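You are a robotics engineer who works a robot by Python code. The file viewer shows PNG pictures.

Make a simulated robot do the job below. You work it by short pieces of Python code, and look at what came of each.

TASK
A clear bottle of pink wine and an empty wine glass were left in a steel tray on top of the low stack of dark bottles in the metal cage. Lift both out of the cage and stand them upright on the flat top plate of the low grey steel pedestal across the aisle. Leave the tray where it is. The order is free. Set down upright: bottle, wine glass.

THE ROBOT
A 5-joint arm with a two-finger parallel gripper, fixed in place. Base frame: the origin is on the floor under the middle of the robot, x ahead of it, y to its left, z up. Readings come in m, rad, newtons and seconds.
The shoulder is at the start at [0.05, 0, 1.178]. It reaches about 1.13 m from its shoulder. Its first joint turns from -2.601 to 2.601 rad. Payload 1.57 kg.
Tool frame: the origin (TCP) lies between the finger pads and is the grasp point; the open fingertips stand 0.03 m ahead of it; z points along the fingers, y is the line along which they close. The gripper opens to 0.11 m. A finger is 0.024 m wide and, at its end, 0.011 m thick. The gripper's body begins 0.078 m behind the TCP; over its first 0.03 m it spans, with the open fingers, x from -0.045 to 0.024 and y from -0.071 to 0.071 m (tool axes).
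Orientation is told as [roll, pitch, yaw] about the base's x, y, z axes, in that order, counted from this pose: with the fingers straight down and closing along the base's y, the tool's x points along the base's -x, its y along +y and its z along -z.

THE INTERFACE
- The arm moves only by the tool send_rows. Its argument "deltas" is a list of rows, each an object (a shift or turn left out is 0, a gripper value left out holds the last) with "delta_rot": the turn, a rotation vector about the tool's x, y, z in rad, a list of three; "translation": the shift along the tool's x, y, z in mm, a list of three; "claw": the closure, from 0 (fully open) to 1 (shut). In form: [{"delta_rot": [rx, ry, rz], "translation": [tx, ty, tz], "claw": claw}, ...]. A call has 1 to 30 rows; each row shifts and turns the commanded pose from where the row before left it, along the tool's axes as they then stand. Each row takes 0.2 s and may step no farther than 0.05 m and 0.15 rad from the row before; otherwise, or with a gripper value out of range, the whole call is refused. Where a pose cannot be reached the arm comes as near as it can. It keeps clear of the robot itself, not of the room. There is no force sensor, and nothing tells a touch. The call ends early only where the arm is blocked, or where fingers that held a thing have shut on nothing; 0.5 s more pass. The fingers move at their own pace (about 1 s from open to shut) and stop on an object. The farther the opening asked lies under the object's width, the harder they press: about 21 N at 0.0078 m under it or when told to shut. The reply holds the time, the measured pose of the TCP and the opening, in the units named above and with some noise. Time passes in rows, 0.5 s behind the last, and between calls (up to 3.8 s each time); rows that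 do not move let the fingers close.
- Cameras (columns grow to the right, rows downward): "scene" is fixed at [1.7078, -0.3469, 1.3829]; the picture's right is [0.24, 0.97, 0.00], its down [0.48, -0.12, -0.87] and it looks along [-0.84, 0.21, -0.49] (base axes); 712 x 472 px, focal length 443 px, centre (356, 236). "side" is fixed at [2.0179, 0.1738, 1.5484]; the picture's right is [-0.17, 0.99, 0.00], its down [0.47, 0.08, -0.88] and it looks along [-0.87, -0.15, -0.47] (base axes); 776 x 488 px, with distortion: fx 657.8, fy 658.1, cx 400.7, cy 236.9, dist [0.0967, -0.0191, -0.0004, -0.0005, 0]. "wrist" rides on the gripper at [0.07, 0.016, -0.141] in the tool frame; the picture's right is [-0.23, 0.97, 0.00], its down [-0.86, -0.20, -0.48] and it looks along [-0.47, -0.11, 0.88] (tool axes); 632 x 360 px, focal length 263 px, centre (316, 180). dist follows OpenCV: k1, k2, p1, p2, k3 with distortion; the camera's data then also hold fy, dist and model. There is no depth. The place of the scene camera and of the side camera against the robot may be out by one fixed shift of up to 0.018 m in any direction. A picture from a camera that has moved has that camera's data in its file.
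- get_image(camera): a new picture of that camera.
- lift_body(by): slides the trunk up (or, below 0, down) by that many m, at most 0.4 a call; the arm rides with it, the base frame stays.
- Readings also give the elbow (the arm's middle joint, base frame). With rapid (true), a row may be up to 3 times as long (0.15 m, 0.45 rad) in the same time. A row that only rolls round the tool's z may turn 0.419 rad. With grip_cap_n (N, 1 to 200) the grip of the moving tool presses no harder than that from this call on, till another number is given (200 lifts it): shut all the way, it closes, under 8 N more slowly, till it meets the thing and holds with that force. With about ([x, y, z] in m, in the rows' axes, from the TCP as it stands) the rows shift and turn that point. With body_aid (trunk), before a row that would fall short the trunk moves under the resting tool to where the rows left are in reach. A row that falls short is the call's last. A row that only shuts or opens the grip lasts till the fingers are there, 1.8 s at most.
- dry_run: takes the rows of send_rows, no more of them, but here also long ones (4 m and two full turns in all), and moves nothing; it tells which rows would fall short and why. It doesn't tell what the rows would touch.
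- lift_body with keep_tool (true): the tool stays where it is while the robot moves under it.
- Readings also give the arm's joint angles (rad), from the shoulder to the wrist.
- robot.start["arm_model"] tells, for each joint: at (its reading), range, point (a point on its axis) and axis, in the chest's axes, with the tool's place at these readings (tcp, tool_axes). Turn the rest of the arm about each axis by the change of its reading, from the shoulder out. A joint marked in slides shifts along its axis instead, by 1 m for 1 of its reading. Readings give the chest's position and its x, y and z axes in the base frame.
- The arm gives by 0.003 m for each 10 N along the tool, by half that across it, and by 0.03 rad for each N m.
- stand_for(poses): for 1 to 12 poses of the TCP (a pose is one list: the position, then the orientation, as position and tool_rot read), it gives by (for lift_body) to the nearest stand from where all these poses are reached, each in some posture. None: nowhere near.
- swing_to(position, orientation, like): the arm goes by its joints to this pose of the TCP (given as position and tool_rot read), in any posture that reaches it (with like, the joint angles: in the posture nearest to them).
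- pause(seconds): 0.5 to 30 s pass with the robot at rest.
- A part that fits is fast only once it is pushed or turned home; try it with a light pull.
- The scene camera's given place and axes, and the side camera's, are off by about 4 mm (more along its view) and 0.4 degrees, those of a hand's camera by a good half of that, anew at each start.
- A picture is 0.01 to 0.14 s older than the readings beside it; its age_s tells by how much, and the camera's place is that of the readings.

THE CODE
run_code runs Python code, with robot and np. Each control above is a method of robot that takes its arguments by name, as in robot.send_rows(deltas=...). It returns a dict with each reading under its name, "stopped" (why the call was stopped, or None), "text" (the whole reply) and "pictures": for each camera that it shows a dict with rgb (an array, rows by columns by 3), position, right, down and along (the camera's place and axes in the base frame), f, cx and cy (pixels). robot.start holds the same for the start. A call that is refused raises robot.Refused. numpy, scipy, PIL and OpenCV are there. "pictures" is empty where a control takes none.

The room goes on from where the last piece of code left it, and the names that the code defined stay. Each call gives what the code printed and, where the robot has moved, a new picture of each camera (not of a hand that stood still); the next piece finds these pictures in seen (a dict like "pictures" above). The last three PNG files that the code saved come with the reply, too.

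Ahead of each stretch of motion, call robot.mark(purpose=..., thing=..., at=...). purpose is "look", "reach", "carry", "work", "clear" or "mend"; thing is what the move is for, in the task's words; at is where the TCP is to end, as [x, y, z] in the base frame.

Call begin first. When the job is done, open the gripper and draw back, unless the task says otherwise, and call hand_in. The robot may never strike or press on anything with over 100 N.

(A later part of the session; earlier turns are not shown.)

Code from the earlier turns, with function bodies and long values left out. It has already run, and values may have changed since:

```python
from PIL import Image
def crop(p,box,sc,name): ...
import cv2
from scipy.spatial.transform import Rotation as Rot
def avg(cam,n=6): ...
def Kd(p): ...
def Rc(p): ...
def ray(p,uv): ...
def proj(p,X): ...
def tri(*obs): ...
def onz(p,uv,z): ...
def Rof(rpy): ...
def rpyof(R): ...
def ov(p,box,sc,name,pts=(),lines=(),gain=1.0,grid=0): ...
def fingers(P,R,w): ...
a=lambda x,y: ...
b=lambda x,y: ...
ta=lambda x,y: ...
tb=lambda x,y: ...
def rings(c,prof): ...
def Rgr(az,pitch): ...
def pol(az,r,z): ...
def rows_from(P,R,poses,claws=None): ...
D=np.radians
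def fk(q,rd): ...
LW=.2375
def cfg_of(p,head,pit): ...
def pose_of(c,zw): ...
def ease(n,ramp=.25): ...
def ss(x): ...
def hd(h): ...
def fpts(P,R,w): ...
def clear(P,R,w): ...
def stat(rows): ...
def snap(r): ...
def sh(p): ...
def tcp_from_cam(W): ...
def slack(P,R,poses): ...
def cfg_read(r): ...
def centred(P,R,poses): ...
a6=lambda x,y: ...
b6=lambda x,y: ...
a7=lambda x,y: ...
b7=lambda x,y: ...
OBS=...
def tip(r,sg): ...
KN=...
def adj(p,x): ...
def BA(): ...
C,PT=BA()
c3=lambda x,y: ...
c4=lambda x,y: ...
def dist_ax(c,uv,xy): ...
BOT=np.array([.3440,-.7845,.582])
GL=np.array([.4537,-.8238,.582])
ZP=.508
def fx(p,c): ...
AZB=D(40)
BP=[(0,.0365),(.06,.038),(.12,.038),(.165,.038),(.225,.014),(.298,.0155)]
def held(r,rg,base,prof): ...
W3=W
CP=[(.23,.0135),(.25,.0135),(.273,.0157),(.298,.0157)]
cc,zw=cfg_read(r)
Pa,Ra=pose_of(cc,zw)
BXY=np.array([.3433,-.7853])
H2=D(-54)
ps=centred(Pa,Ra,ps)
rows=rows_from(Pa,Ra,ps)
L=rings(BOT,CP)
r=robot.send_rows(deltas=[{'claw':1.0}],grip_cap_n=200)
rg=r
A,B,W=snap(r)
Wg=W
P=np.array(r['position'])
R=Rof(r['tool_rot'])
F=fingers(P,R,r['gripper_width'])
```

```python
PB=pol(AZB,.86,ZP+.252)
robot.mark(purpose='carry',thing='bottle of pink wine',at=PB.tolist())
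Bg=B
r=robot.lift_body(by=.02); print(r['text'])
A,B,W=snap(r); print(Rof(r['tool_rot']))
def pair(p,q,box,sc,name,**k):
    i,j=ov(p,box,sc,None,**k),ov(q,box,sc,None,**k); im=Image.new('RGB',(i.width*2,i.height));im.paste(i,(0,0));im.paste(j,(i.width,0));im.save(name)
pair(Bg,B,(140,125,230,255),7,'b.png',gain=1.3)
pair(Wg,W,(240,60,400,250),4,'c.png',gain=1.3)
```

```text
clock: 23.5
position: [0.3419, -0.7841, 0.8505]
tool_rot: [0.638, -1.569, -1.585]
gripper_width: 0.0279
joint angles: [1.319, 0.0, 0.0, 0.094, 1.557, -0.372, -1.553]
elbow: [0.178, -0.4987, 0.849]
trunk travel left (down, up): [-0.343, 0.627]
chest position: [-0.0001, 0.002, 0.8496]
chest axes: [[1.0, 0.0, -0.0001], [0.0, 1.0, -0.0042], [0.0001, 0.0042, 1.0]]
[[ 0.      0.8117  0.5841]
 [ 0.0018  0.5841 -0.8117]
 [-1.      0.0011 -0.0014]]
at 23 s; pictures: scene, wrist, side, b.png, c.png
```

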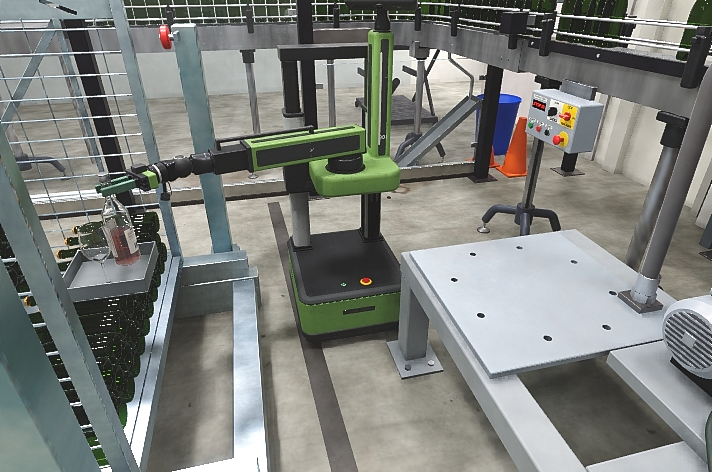

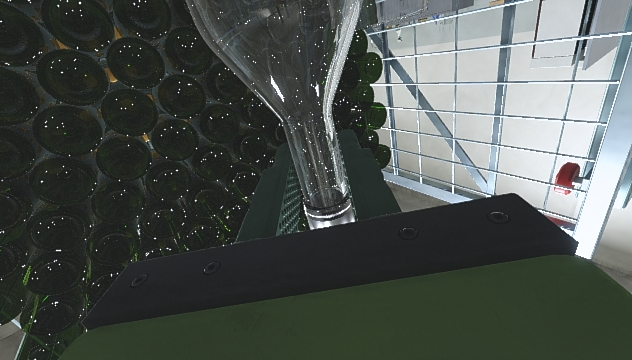

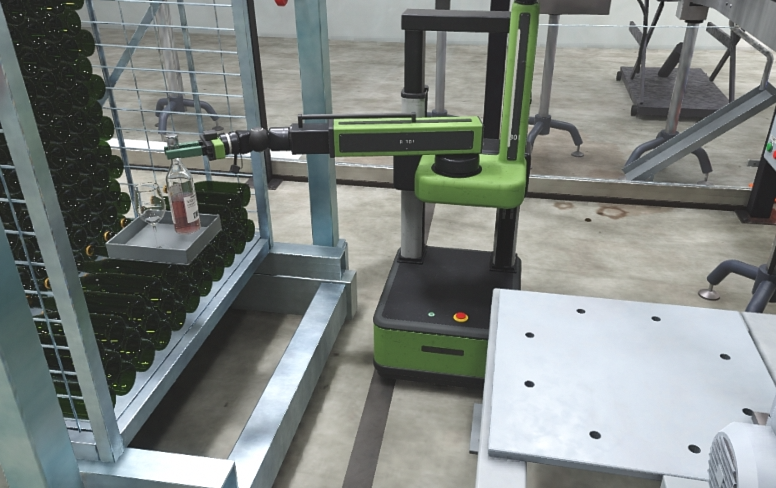

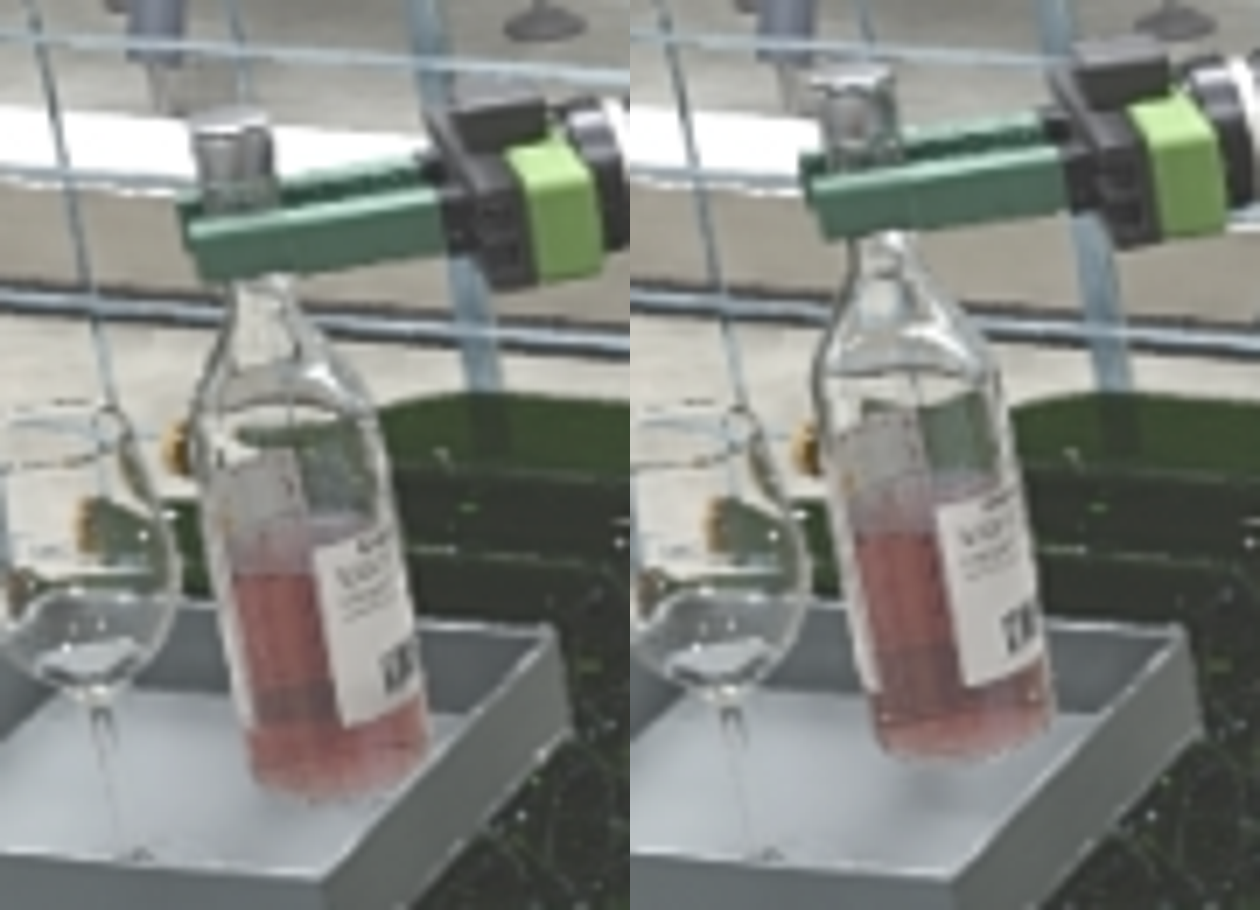

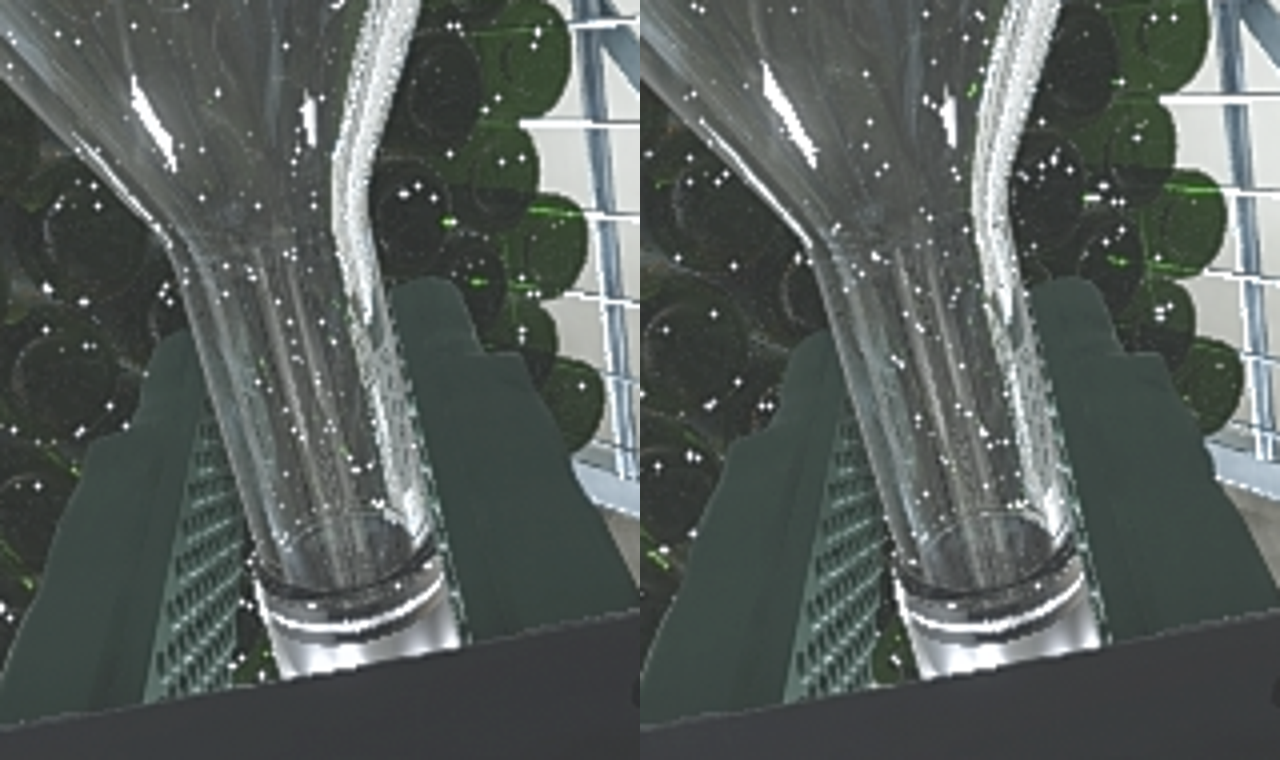

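```python
r=robot.lift_body(by=.055); print(r['text']); assert not r['stopped'] and .027<r['gripper_width']<.029
cc,zw=cfg_read(r); Pa,Ra=pose_of(cc,zw); HO=cc[2]-cc[0]; print(cc,zw)
ps=[]
for t in ease(18,.35):
    az=cc[0]+(D(-42)-cc[0])*t**1.7; rw=cc[1]+(.54-cc[1])*(1-(1-t)**3)
    ps.append(pose_of([az,rw,az+HO,cc[3]],zw))
cl=min(np.hypot(*(p[:2]-GL[:2]))-.078 for p,_ in ps); print('glass gap',cl); assert cl>.035
ps=centred(Pa,Ra,ps); rows=rows_from(Pa,Ra,ps); print(stat(rows),[round(np.linalg.norm(x['translation'])) for x in rows])
A,B,W=snap(r)
pair(Bg,B,(140,105,230,255),6,'b.png',gain=1.3)
pair(Wg,W,(240,60,400,250),4,'c.png',gain=1.3)
```

```text
clock: 24.7
position: [0.3429, -0.7845, 0.9057]
tool_rot: [0.281, -1.566, -1.226]
gripper_width: 0.0279
joint angles: [1.319, 0.0, 0.0, 0.094, 1.55, -0.372, -1.548]
elbow: [0.1796, -0.4983, 0.903]
trunk travel left (down, up): [-0.398, 0.572]
chest position: [-0.0, 0.003, 0.904]
chest axes: [[1.0, 0.0, -0.0001], [0.0, 1.0, -0.0042], [0.0001, 0.0042, 1.0]]
[-1.3166  0.6117 -0.945   0.0046] 0.9067944452402292
glass gap 0.04055028900965604
slack -5.5 -0.5
(np.float64(45.89187065366676), np.float64(0.059679831529608686)) [2, 6, 10, 14, 19, 24, 28, 31, 34, 37, 41, 44, 46, 45, 40, 32, 20, 7]
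at 25 s; pictures: scene, wrist, side, b.png, c.png
```

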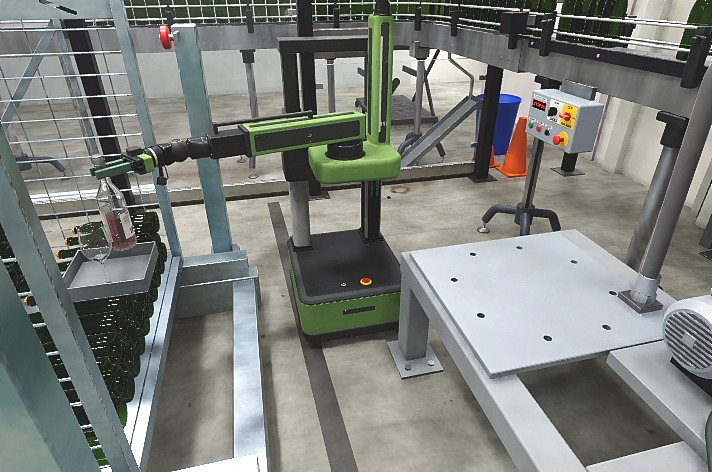

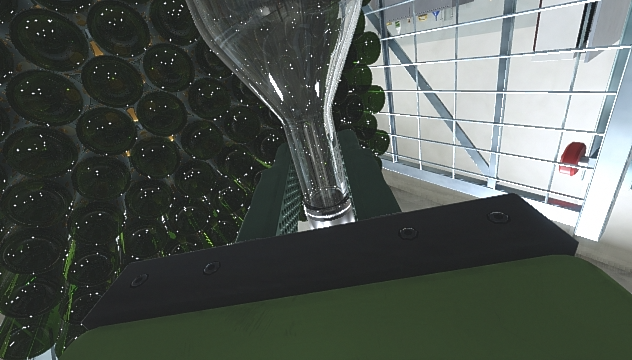

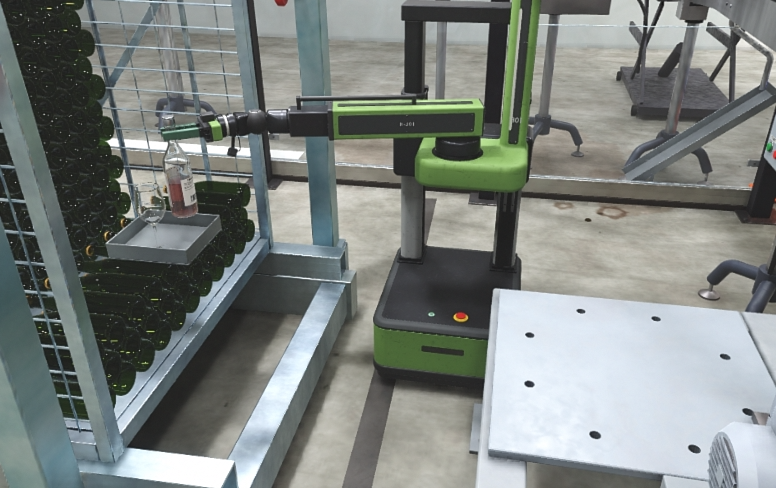

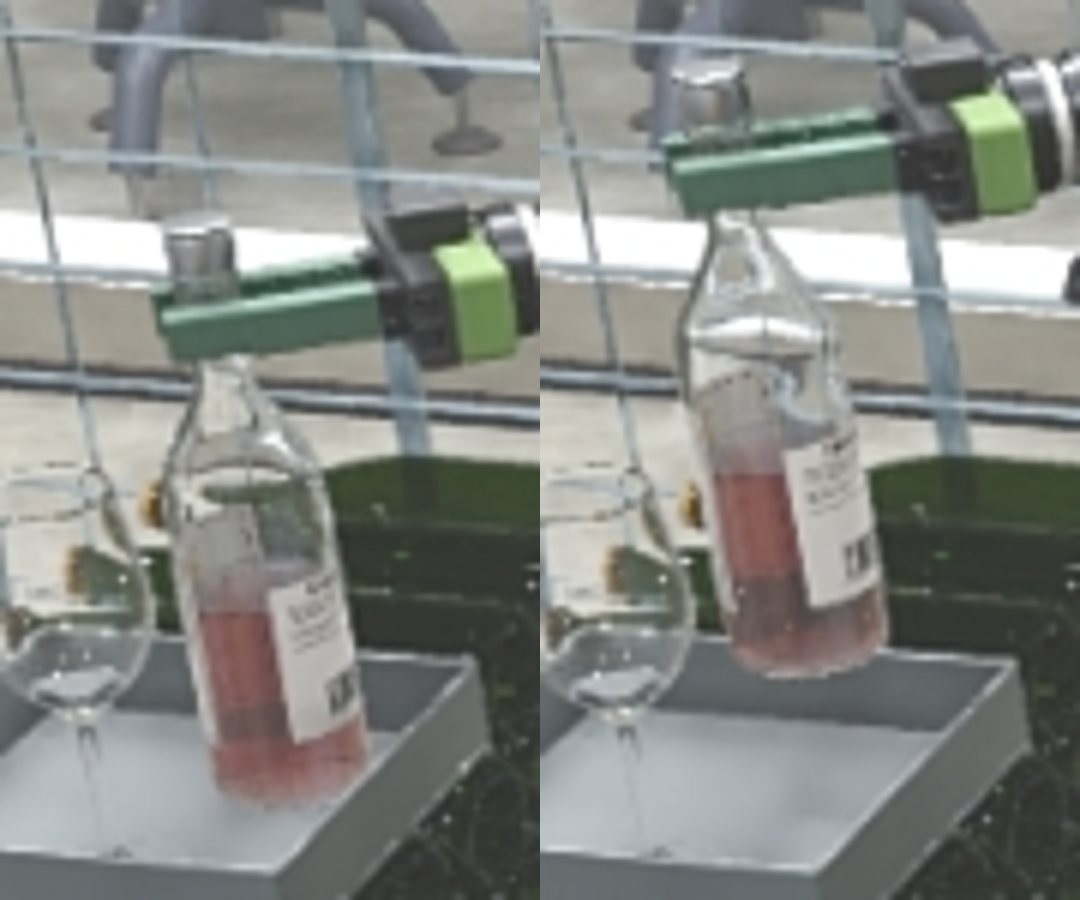

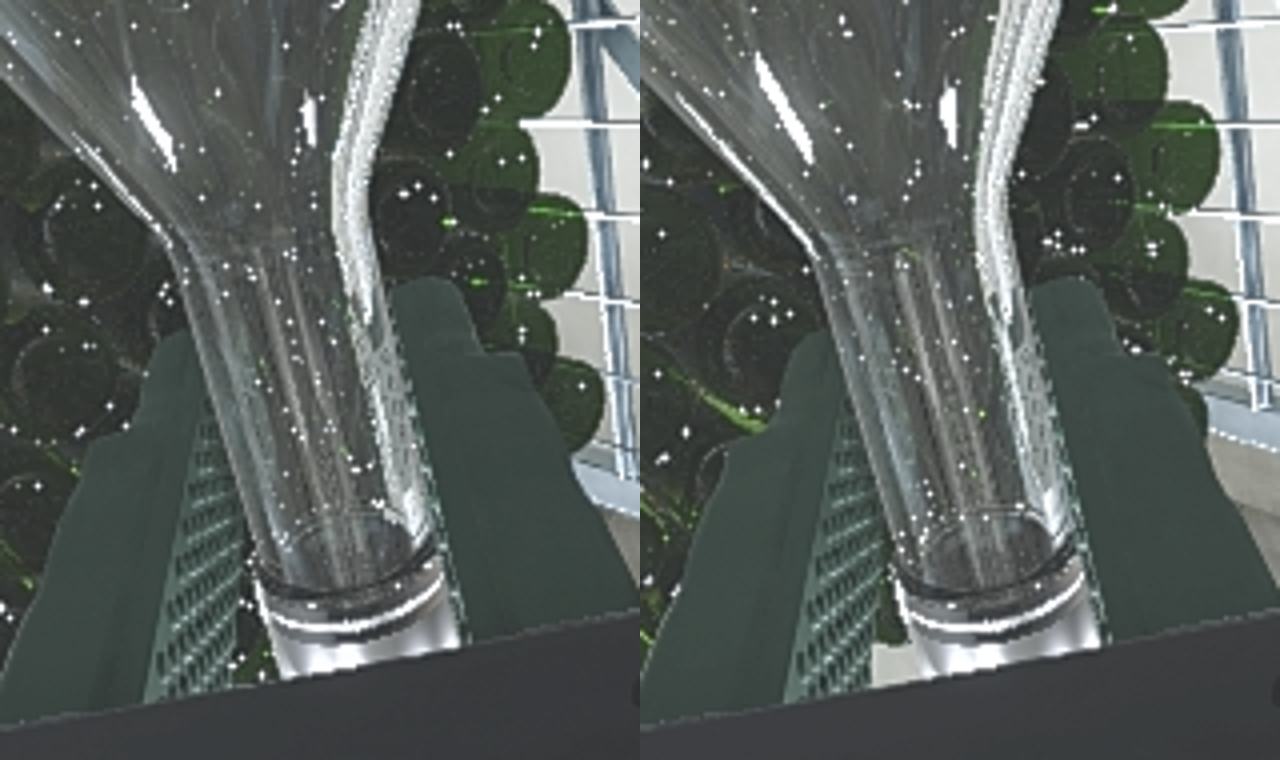

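```python
def cmd_pose(r,sgn=1):
    """estimate the commanded pose (small tilt and height) from dry runs"""
    cc,zw=cfg_read(r); Pa,Ra=pose_of(cc,zw); w0=pol(cc[0],cc[1],zw); M=[];y=[]
    for da,dr in [(0,0),(0,.2),(.5*sgn,.05),(1.0*sgn,.05)]:
        n=8 if (da or dr) else 1
        pp=[pose_of(cc+np.array([da,dr,da,0])*(i+1)/n,zw) for i in range(n)]
        ok=[dz for dz in np.arange(-14,14.1,.5) if robot.dry_run(deltas=rows_from(Pa,Ra,[(p+[0,0,dz/1000*(i+1)/n],q) for i,(p,q) in enumerate(pp)]))['text'].startswith('every')]
        if not ok: continue
        w=pol(cc[0]+da,cc[1]+dr,zw)-w0; M.append([1,w[0],w[1]]); y.append(-(min(ok)+max(ok))/2000)
    x=np.linalg.lstsq(np.array(M),np.array(y),rcond=None)[0]; print('cmd fit',x,np.array(M)@x-y)
    T=Rot.from_rotvec([x[2],-x[1],0]).as_matrix(); Rt=T@Ra
    return cc,zw,w0+[0,0,x[0]]+LW*Rt[:,2],Rt
Rz=lambda a:Rot.from_rotvec([0,0,a]).as_matrix()
def carry_pose(az,rw,cc,zw,Rt):
    R=Rz(az-cc[0])@Rt; return pol(az,rw,zw)+LW*R[:,2],R
cc,zw,Pt,Rt=cmd_pose(r); print(Rt)
AM1=D(-42); p1=[]
for t in ease(20,.4):
    p1.append(carry_pose(cc[0]+(AM1-cc[0])*t**1.7,cc[1]+(.54-cc[1])*(1-(1-t)**3),cc,zw,Rt))
AE=D(34); RE=.63; p2=[]
for t in ease(30,.27):
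    p2.append(carry_pose(AM1+(AE-AM1)*t,.54+(RE-.54)*t**2,cc,zw,Rt))
ra=rows_from(Pt,Rt,p1); rb=rows_from(*p1[-1],p2); print(stat(ra),stat(rb),p2[-1][0])
t=robot.dry_run(deltas=rows_from(Pt,Rt,p1[1::2]+p2[1::2]))['text']; print(t)
assert t.startswith('every') and stat(rb)[0]<50 and stat(ra)[0]<50
PB=np.r_[p2[-1][0][:2],ZP+.2495]
robot.mark(purpose='carry',thing='bottle of pink wine',at=PB.tolist())
r=robot.send_rows(deltas=ra); print(r['text'])
if not r['stopped'] and 'out of reach' not in r['text'] and .027<r['gripper_width']<.029:
    r=robot.send_rows(deltas=rb); print(r['text'])
A,B,W=snap(r); print(Rof(r['tool_rot']))
BOT=np.array([.3425,-.7850,.582])
L=held(r,rg,BOT,BP)
ov(fx(A,'sc'),(460,110,620,310),5,'a.png',lines=L)
ov(fx(B,'sd'),(580,170,776,410),4,'b.png',lines=L)
pair(Wg,W,(240,60,400,250),4,'c.png',gain=1.3)
```

```text
cmd fit [0.0002 0.0065 0.0035] [-0.      0.0001 -0.0002  0.0001]
[[ 0.0038  0.8105  0.5858]
 [ 0.0072  0.5857 -0.8105]
 [-1.      0.0073 -0.0036]]
(np.float64(41.840018357518495), np.float64(0.05437536691067123)) (np.float64(44.811868654053136), np.float64(0.054973010961929636)) [0.7075 0.5475 0.9059]
every row is in reach
clock: 29.0
position: [0.6723, -0.4468, 0.903]
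tool_rot: [0.38, -1.562, -0.745]
gripper_width: 0.0279
joint angles: [0.74, 0.0, 0.0, 0.023, 1.545, -0.377, -1.538]
elbow: [0.3741, -0.3001, 0.9026]
joints allow a turn about the tool's z of: [4.538, -1.396]
trunk travel left (down, up): [-0.398, 0.572]
chest position: [0.0003, 0.0033, 0.9039]
chest axes: [[1.0, 0.0, -0.0005], [0.0, 1.0, -0.0045], [0.0005, 0.0045, 1.0]]
clock: 34.0
position: [0.8159, 0.29, 0.9006]
tool_rot: [0.531, -1.555, 0.104]
gripper_width: 0.0279
joint angles: [-0.248, 0.0, 0.0, 0.072, 1.545, -0.387, -1.536]
elbow: [0.5277, 0.1217, 0.9043]
out of reach, approached as far as the arm can: row 22 (row 22: the arm can't take that pose from this posture; short by 0.046 m and 0.052 rad)
joints allow a turn about the tool's z of: [4.538, -1.396]
trunk travel left (down, up): [-0.398, 0.572]
chest position: [0.0007, 0.0058, 0.9041]
chest axes: [[1.0, 0.0, -0.0007], [0.0, 1.0, -0.0052], [0.0007, 0.0052, 1.0]]
[[-0.0157 -0.5931  0.805 ]
 [-0.0016  0.8051  0.5932]
 [-0.9999  0.008  -0.0136]]
at 34 s; pictures: scene, wrist, side, a.png, b.png, c.png
```

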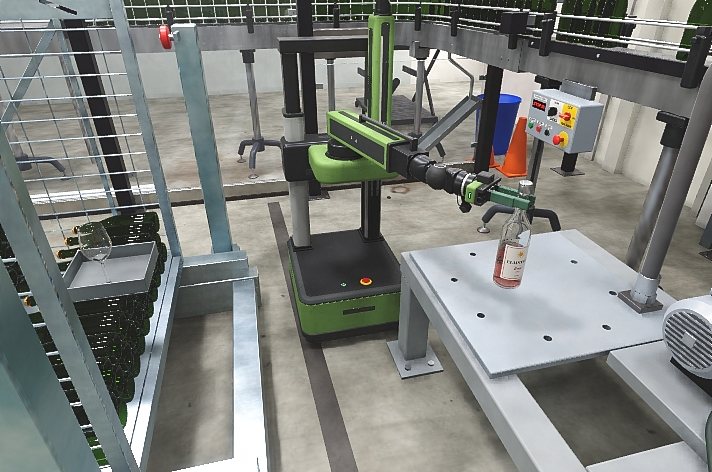

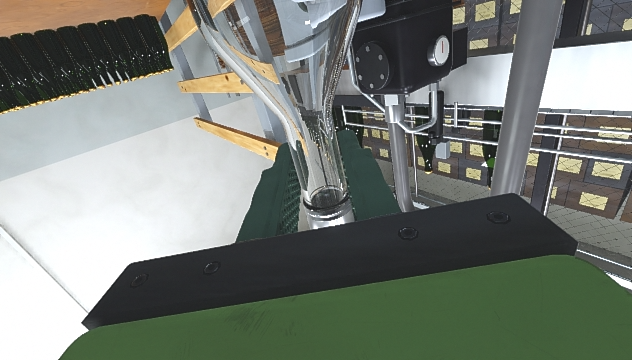

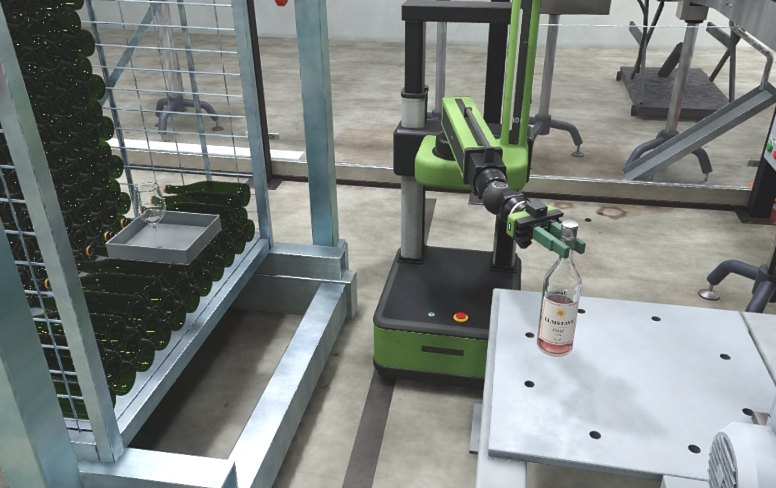

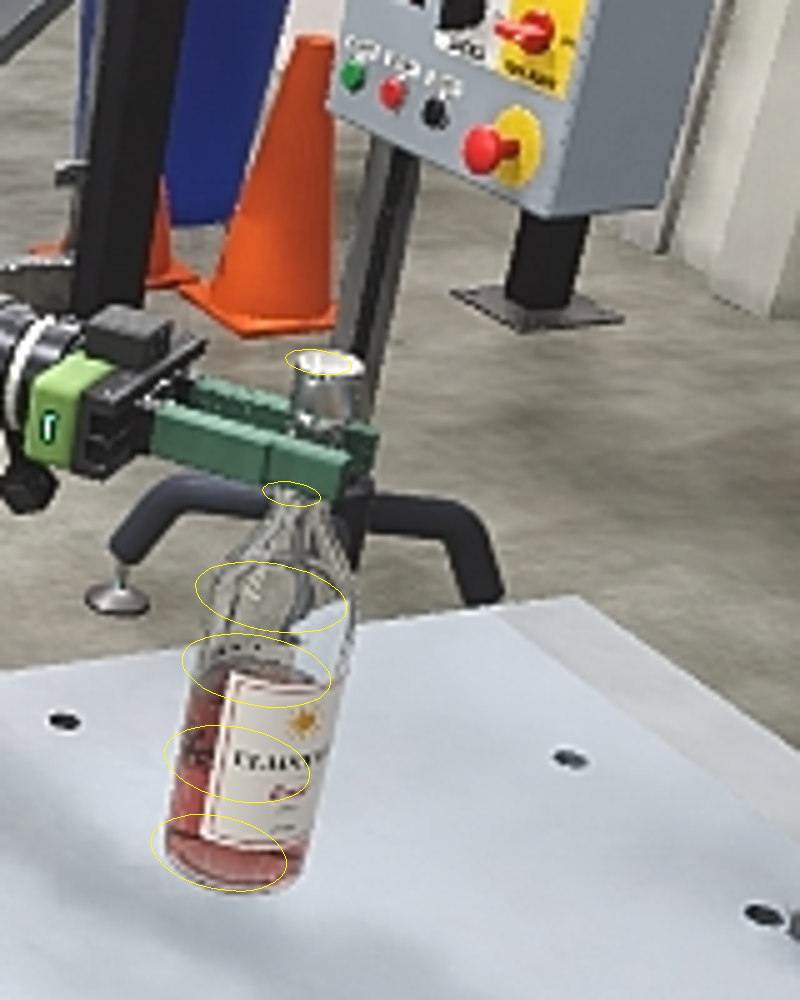

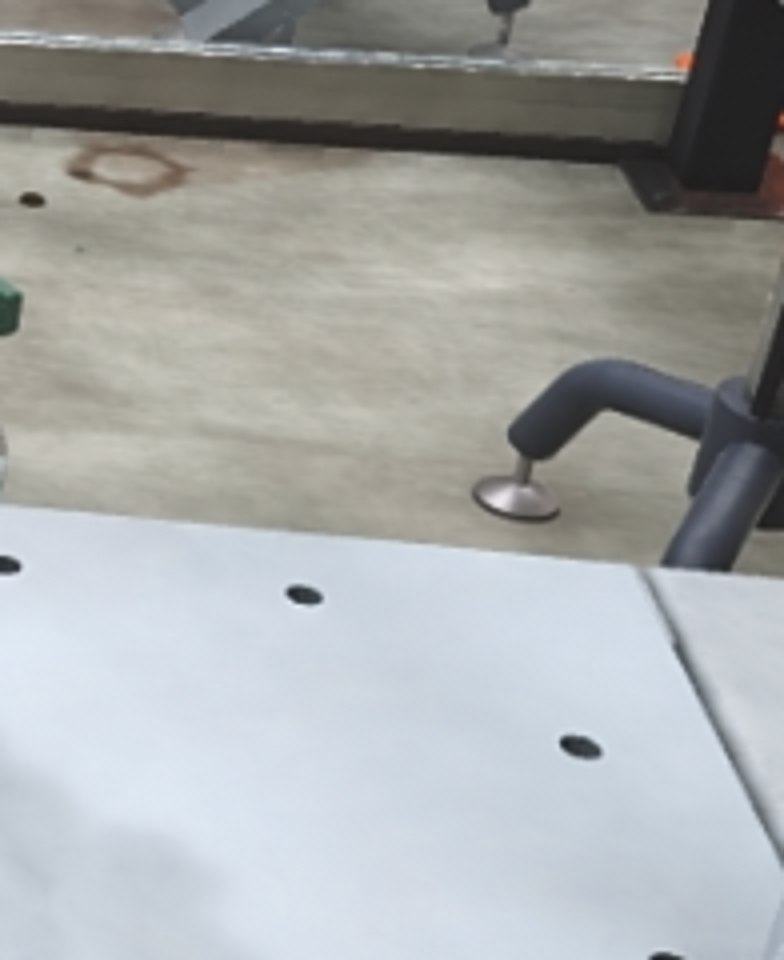

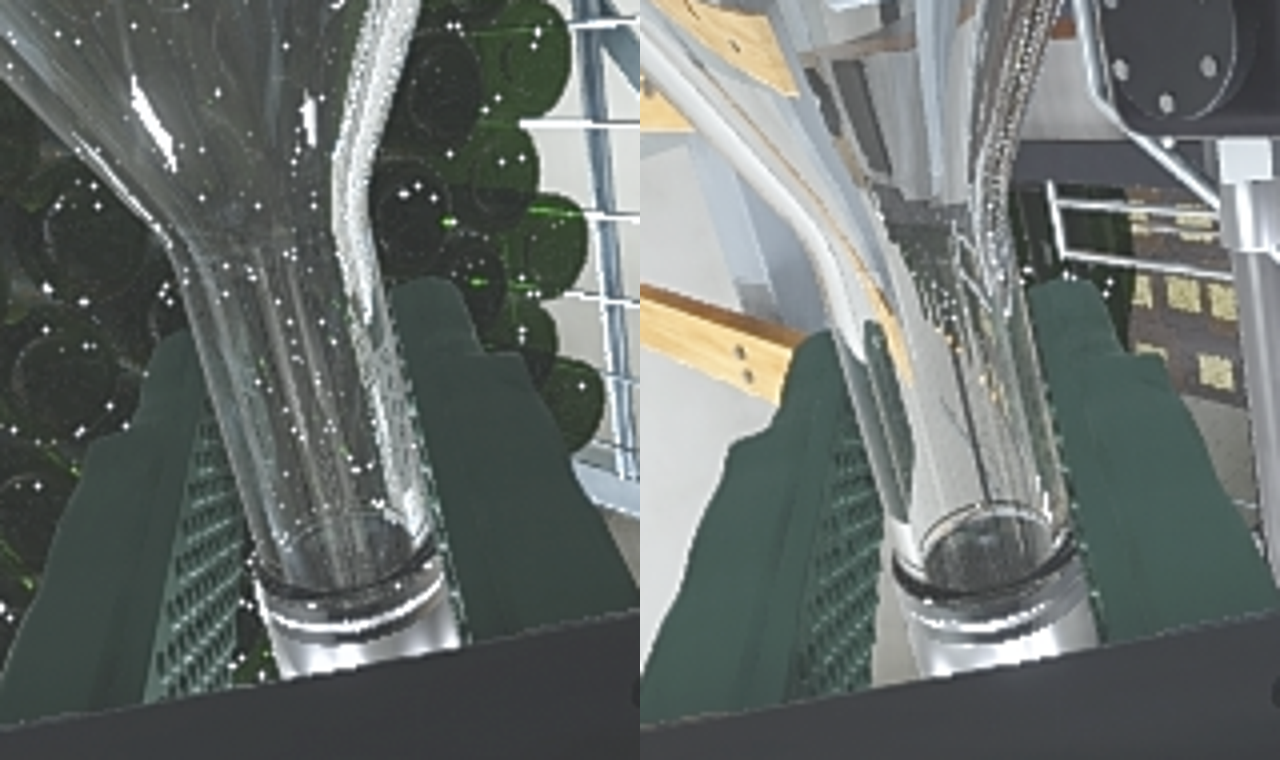

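```python
cc,zw=cfg_read(r); Pm,Rm=np.array(r['position']),Rof(r['tool_rot'])
from scipy.spatial.transform import Slerp
def path(r,c1,n,ramp=.35,faz=None,fr=None,fp=None):
    cc,zw=cfg_read(r); Pm,Rm=np.array(r['position']),Rof(r['tool_rot'])
    e=Rot.from_matrix(pose_of(cc,zw)[1].T@Rm).as_rotvec(); ps=[]; c1=np.array(c1,float)
    for t in ease(n,ramp):
        u=faz(t) if faz else t
        c=cc+(c1-cc)*np.array([u,fr(t) if fr else t,u,fp(t) if fp else t])
        p,q=pose_of(c,zw); ps.append((p,q@Rot.from_rotvec(e*(1-t)).as_matrix()))
    return Pm,Rm,ps
AE=D(32)
Pm,Rm,ps=path(r,[AE,RE,AE+HO,0.002],12,.45)
pc=centred(Pm,Rm,ps)
rows=rows_from(Pm,Rm,ps); t=robot.dry_run(deltas=rows)['text']; print(stat(rows),t); assert t.startswith('every')
PB=np.r_[ps[-1][0][:2],ZP+.2495]
robot.mark(purpose='carry',thing='bottle of pink wine',at=PB.tolist())
r=robot.send_rows(deltas=rows); print(r['text'])
A,B,W=snap(r); print(Rof(r['tool_rot']))
L=held(r,rg,BOT,BP); F=fingers(np.array(r['position']),Rof(r['tool_rot']),.028)
ov(fx(A,'sc'),(510,140,630,290),7,'a.png',lines=L+F)
ov(fx(B,'sd'),(620,195,750,365),6,'b.png',lines=L+F)
pair(Wg,W,(240,60,400,250),4,'c.png',gain=1.3)
```

```text
slack -6.0 1.5
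(np.float64(31.177486432085992), np.float64(0.036487209607813736)) every row is in reach
clock: 37.0
position: [0.7244, 0.5262, 0.9025]
tool_rot: [1.868, -1.569, -0.941]
gripper_width: 0.0279
joint angles: [-0.559, 0.0, 0.0, 0.105, 1.587, -0.368, -1.58]
elbow: [0.4948, 0.2785, 0.904]
joints allow a turn about the tool's z of: [4.538, -1.396]
trunk travel left (down, up): [-0.398, 0.572]
chest position: [0.0006, 0.006, 0.9041]
chest axes: [[1.0, 0.0, -0.0006], [0.0, 1.0, -0.0054], [0.0006, 0.0054, 1.0]]
[[-0.0011 -0.7998  0.6002]
 [ 0.0015  0.6002  0.7998]
 [-1.      0.0017  0.0005]]
at 37 s; pictures: scene, wrist, side, a.png, b.png, c.png
```

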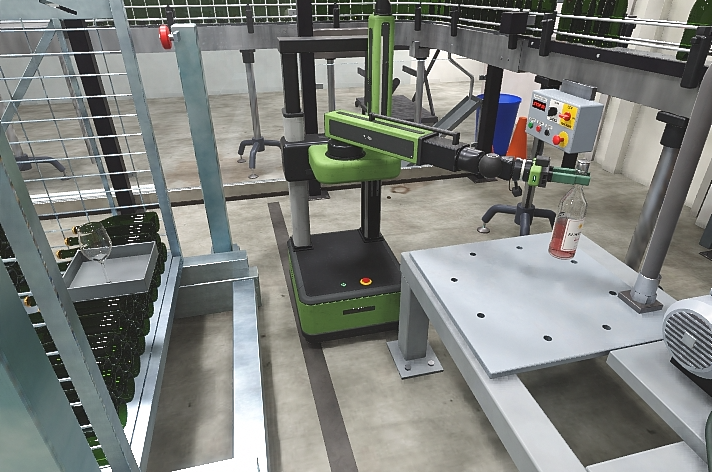

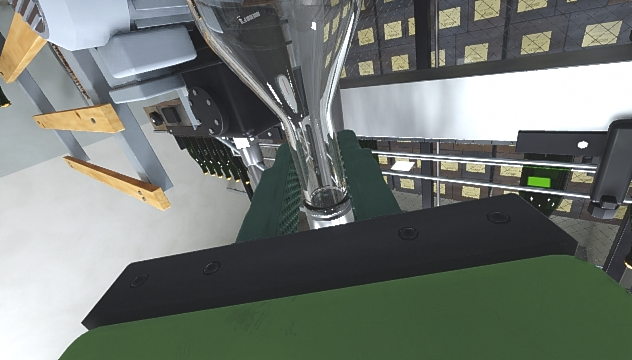

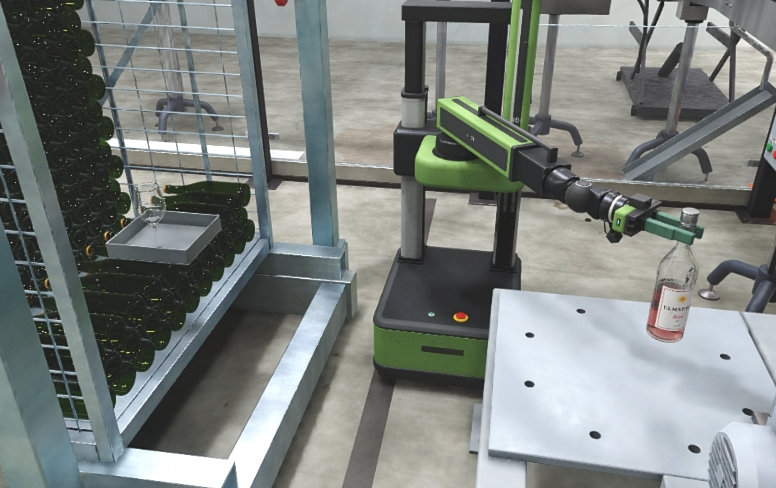

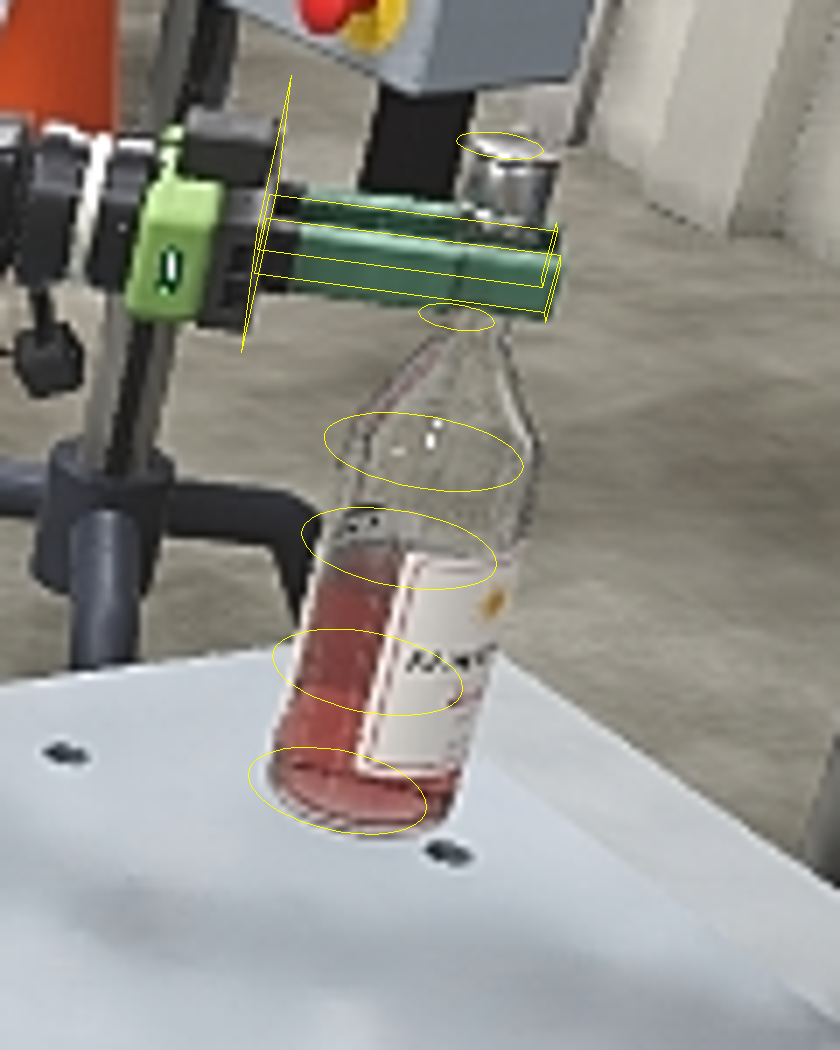

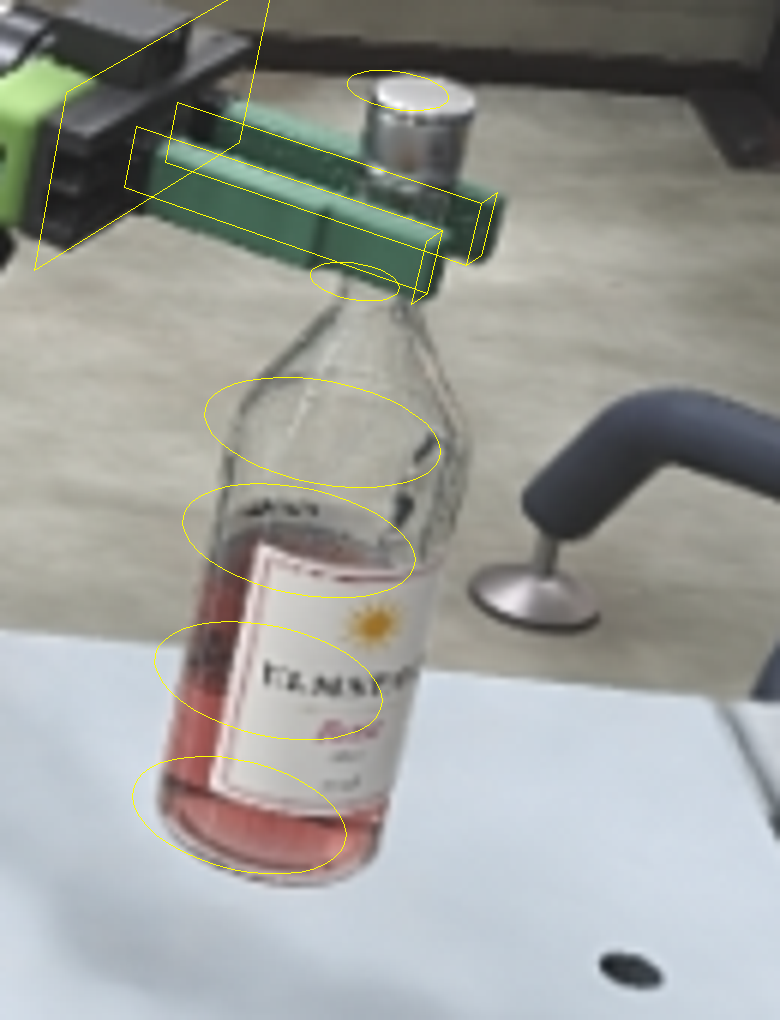

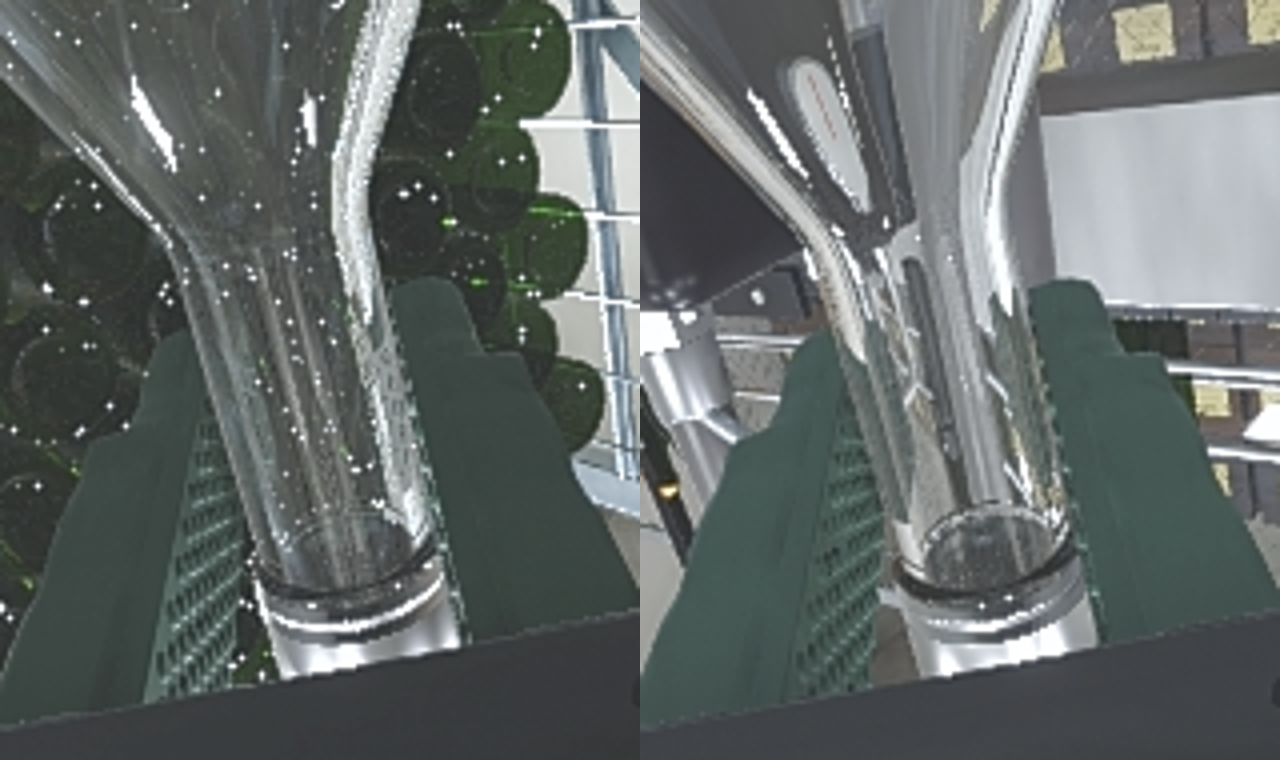

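```python
aa=lambda x,y:(510+x/7,140+y/7); bb=lambda x,y:(620+x/6,195+y/6)
OBS['cap0']={'sc':(92+301/24,170+238/24),'sd':(160+303/24,135+178/24)}
OBS['cap1']={'sc':aa(514,148),'sd':bb(425,94)}
OBS['sun']={'sc':aa(492,603),'sd':bb(375,625)}
OBS['lab']={'sc':aa(358,770),'sd':bb(210,792)}
OBS['labt']={'sc':aa(408,551),'sd':bb(258,543)}
KN.append((tip(r,-1),{'sc':aa(553,287),'sd':bb(436,267)}))
C,PT=BA()
for c,uv in (('sc',aa(385,837)),('sd',bb(295,885))):
    # near edge of the base
    print([(zz,round(np.hypot(*(onz(C[c],uv,zz)[:2]-PT['cap1'][:2]-[.001,.003])),4)) for zz in (.648,.651,.654,.657)])
print('gap',PT['cap1'][2]-(PT['cap0'][2]-PT['nab'][2]-.002)-np.mean([PT[k][2] for k in PT if k[0]=='h']))
```

```text
rms 0.37032256678104325 [-0.0032 -0.0082 -0.0068]
[[-0.0025 -0.0079 -0.0071 -0.0053  0.0024  0.0009]
 [-0.0045 -0.0099 -0.0076 -0.0029 -0.0009 -0.0015]
 [ 0.0002 -0.0001  0.0002  0.0006 -0.0012  0.0005]
 [ 0.0007 -0.0006  0.0002 -0.0003 -0.0002  0.0009]
 [-0.0008 -0.0004  0.0011 -0.0013  0.0002 -0.0005]]
fa [ 0.2874 -0.7072  0.626 ]
na [ 0.5115 -0.7069  0.6268]
fb [ 0.2853 -0.9442  0.6259]
nb [ 0.5096 -0.9454  0.626 ]
nab [ 0.5133 -0.7067  0.58  ]
st [ 0.4534 -0.8237  0.6647]
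sb [ 0.4536 -0.823   0.5932]
h1 [0.5922 0.2559 0.509 ]
h2 [0.7846 0.2547 0.51  ]
h3 [0.9213 0.3884 0.5104]
h4 [0.4601 0.3926 0.5086]
h5 [0.4611 0.5836 0.5087]
h6 [0.9227 0.5803 0.5101]
h7 [0.5968 0.7177 0.5093]
cap0 [ 0.3443 -0.7842  0.88  ]
cap1 [0.7218 0.5335 0.9487]
sun [0.7617 0.5449 0.7636]
lab [0.757  0.5051 0.6847]
labt [0.7543 0.504  0.7886]
[(0.648, np.float64(0.0345)), (0.651, np.float64(0.0393)), (0.654, np.float64(0.0442)), (0.657, np.float64(0.0492))]
[(0.648, np.float64(0.0352)), (0.651, np.float64(0.0393)), (0.654, np.float64(0.0435)), (0.657, np.float64(0.0477))]
gap 0.1413139190731666
at 37 s; pictures: none, as the robot has not moved
```

```python
r=robot.lift_body(by=-.134); print(r['text']); A1,B1,Wa=snap(r)
r=robot.lift_body(by=-.009); print(r['text']); A,B,W=snap(r)
def shift(p,q,box):
    g=lambda x:cv2.cvtColor(x['rgb'],cv2.COLOR_RGB2GRAY).astype(np.float32)
    t=g(p)[box[1]:box[3],box[0]:box[2]]; M=np.array([[1,0,box[0]],[0,1,box[1]]],np.float32)
    m=cv2.matchTemplate(g(q)[box[1]-8:box[3]+8,box[0]-8:box[2]+8],t,cv2.TM_CCOEFF_NORMED); j,i=np.unravel_index(m.argmax(),m.shape); M[:,2]+=[i-8,j-8]
    _,M=cv2.findTransformECC(t,g(q),M,cv2.MOTION_TRANSLATION,(3,100,1e-6),None,1); return M[:,2]-box[:2]
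def dzmm(p,q,c,X,h=10):
    u=proj(C[c],X)[0]; J=proj(C[c],np.array(X)+[0,0,.001])[0]-u; x,y=u.round().astype(int)
    d=shift(p,q,(x-h,y-h,x+h,y+h)); return round(float(d@J/(J@J)),2)
P=np.array(r['position']);R=Rof(r['tool_rot'])
for c,p,q in(('sc',A1,A),('sd',B1,B)):
    print(c,'bottle',dzmm(p,q,c,PT['sun']-[0,0,.16]),'hand',dzmm(p,q,c,P+R@[0,-.05,-.11]+[0,0,.009]))
pair(B1,B,(610,260,720,420),5,'b.png')
pair(Wa,W,(240,60,400,250),4,'c.png',gain=1.3)
```

```text
clock: 39.3
position: [0.7226, 0.526, 0.7675]
tool_rot: [1.051, -1.567, -0.126]
gripper_width: 0.0279
joint angles: [-0.56, 0.0, 0.0, 0.105, 1.58, -0.367, -1.573]
elbow: [0.4964, 0.2771, 0.7689]
trunk travel left (down, up): [-0.264, 0.706]
chest position: [0.0004, 0.0045, 0.7721]
chest axes: [[1.0, 0.0, -0.0005], [0.0, 1.0, -0.0054], [0.0005, 0.0054, 1.0]]
clock: 40.0
position: [0.7232, 0.5269, 0.7621]
tool_rot: [2.643, -1.566, -1.713]
gripper_width: 0.0279
joint angles: [-0.56, 0.0, 0.0, 0.106, 1.592, -0.367, -1.585]
elbow: [0.4947, 0.283, 0.7616]
trunk travel left (down, up): [-0.255, 0.715]
chest position: [0.0002, 0.0036, 0.7621]
chest axes: [[1.0, 0.0, 0.0008], [0.0, 1.0, -0.0045], [-0.0008, 0.0045, 1.0]]
sc bottle -3.51 hand -6.28
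sd bottle -6.19 hand -6.63
at 40 s; pictures: scene, wrist, side, b.png, c.png
```

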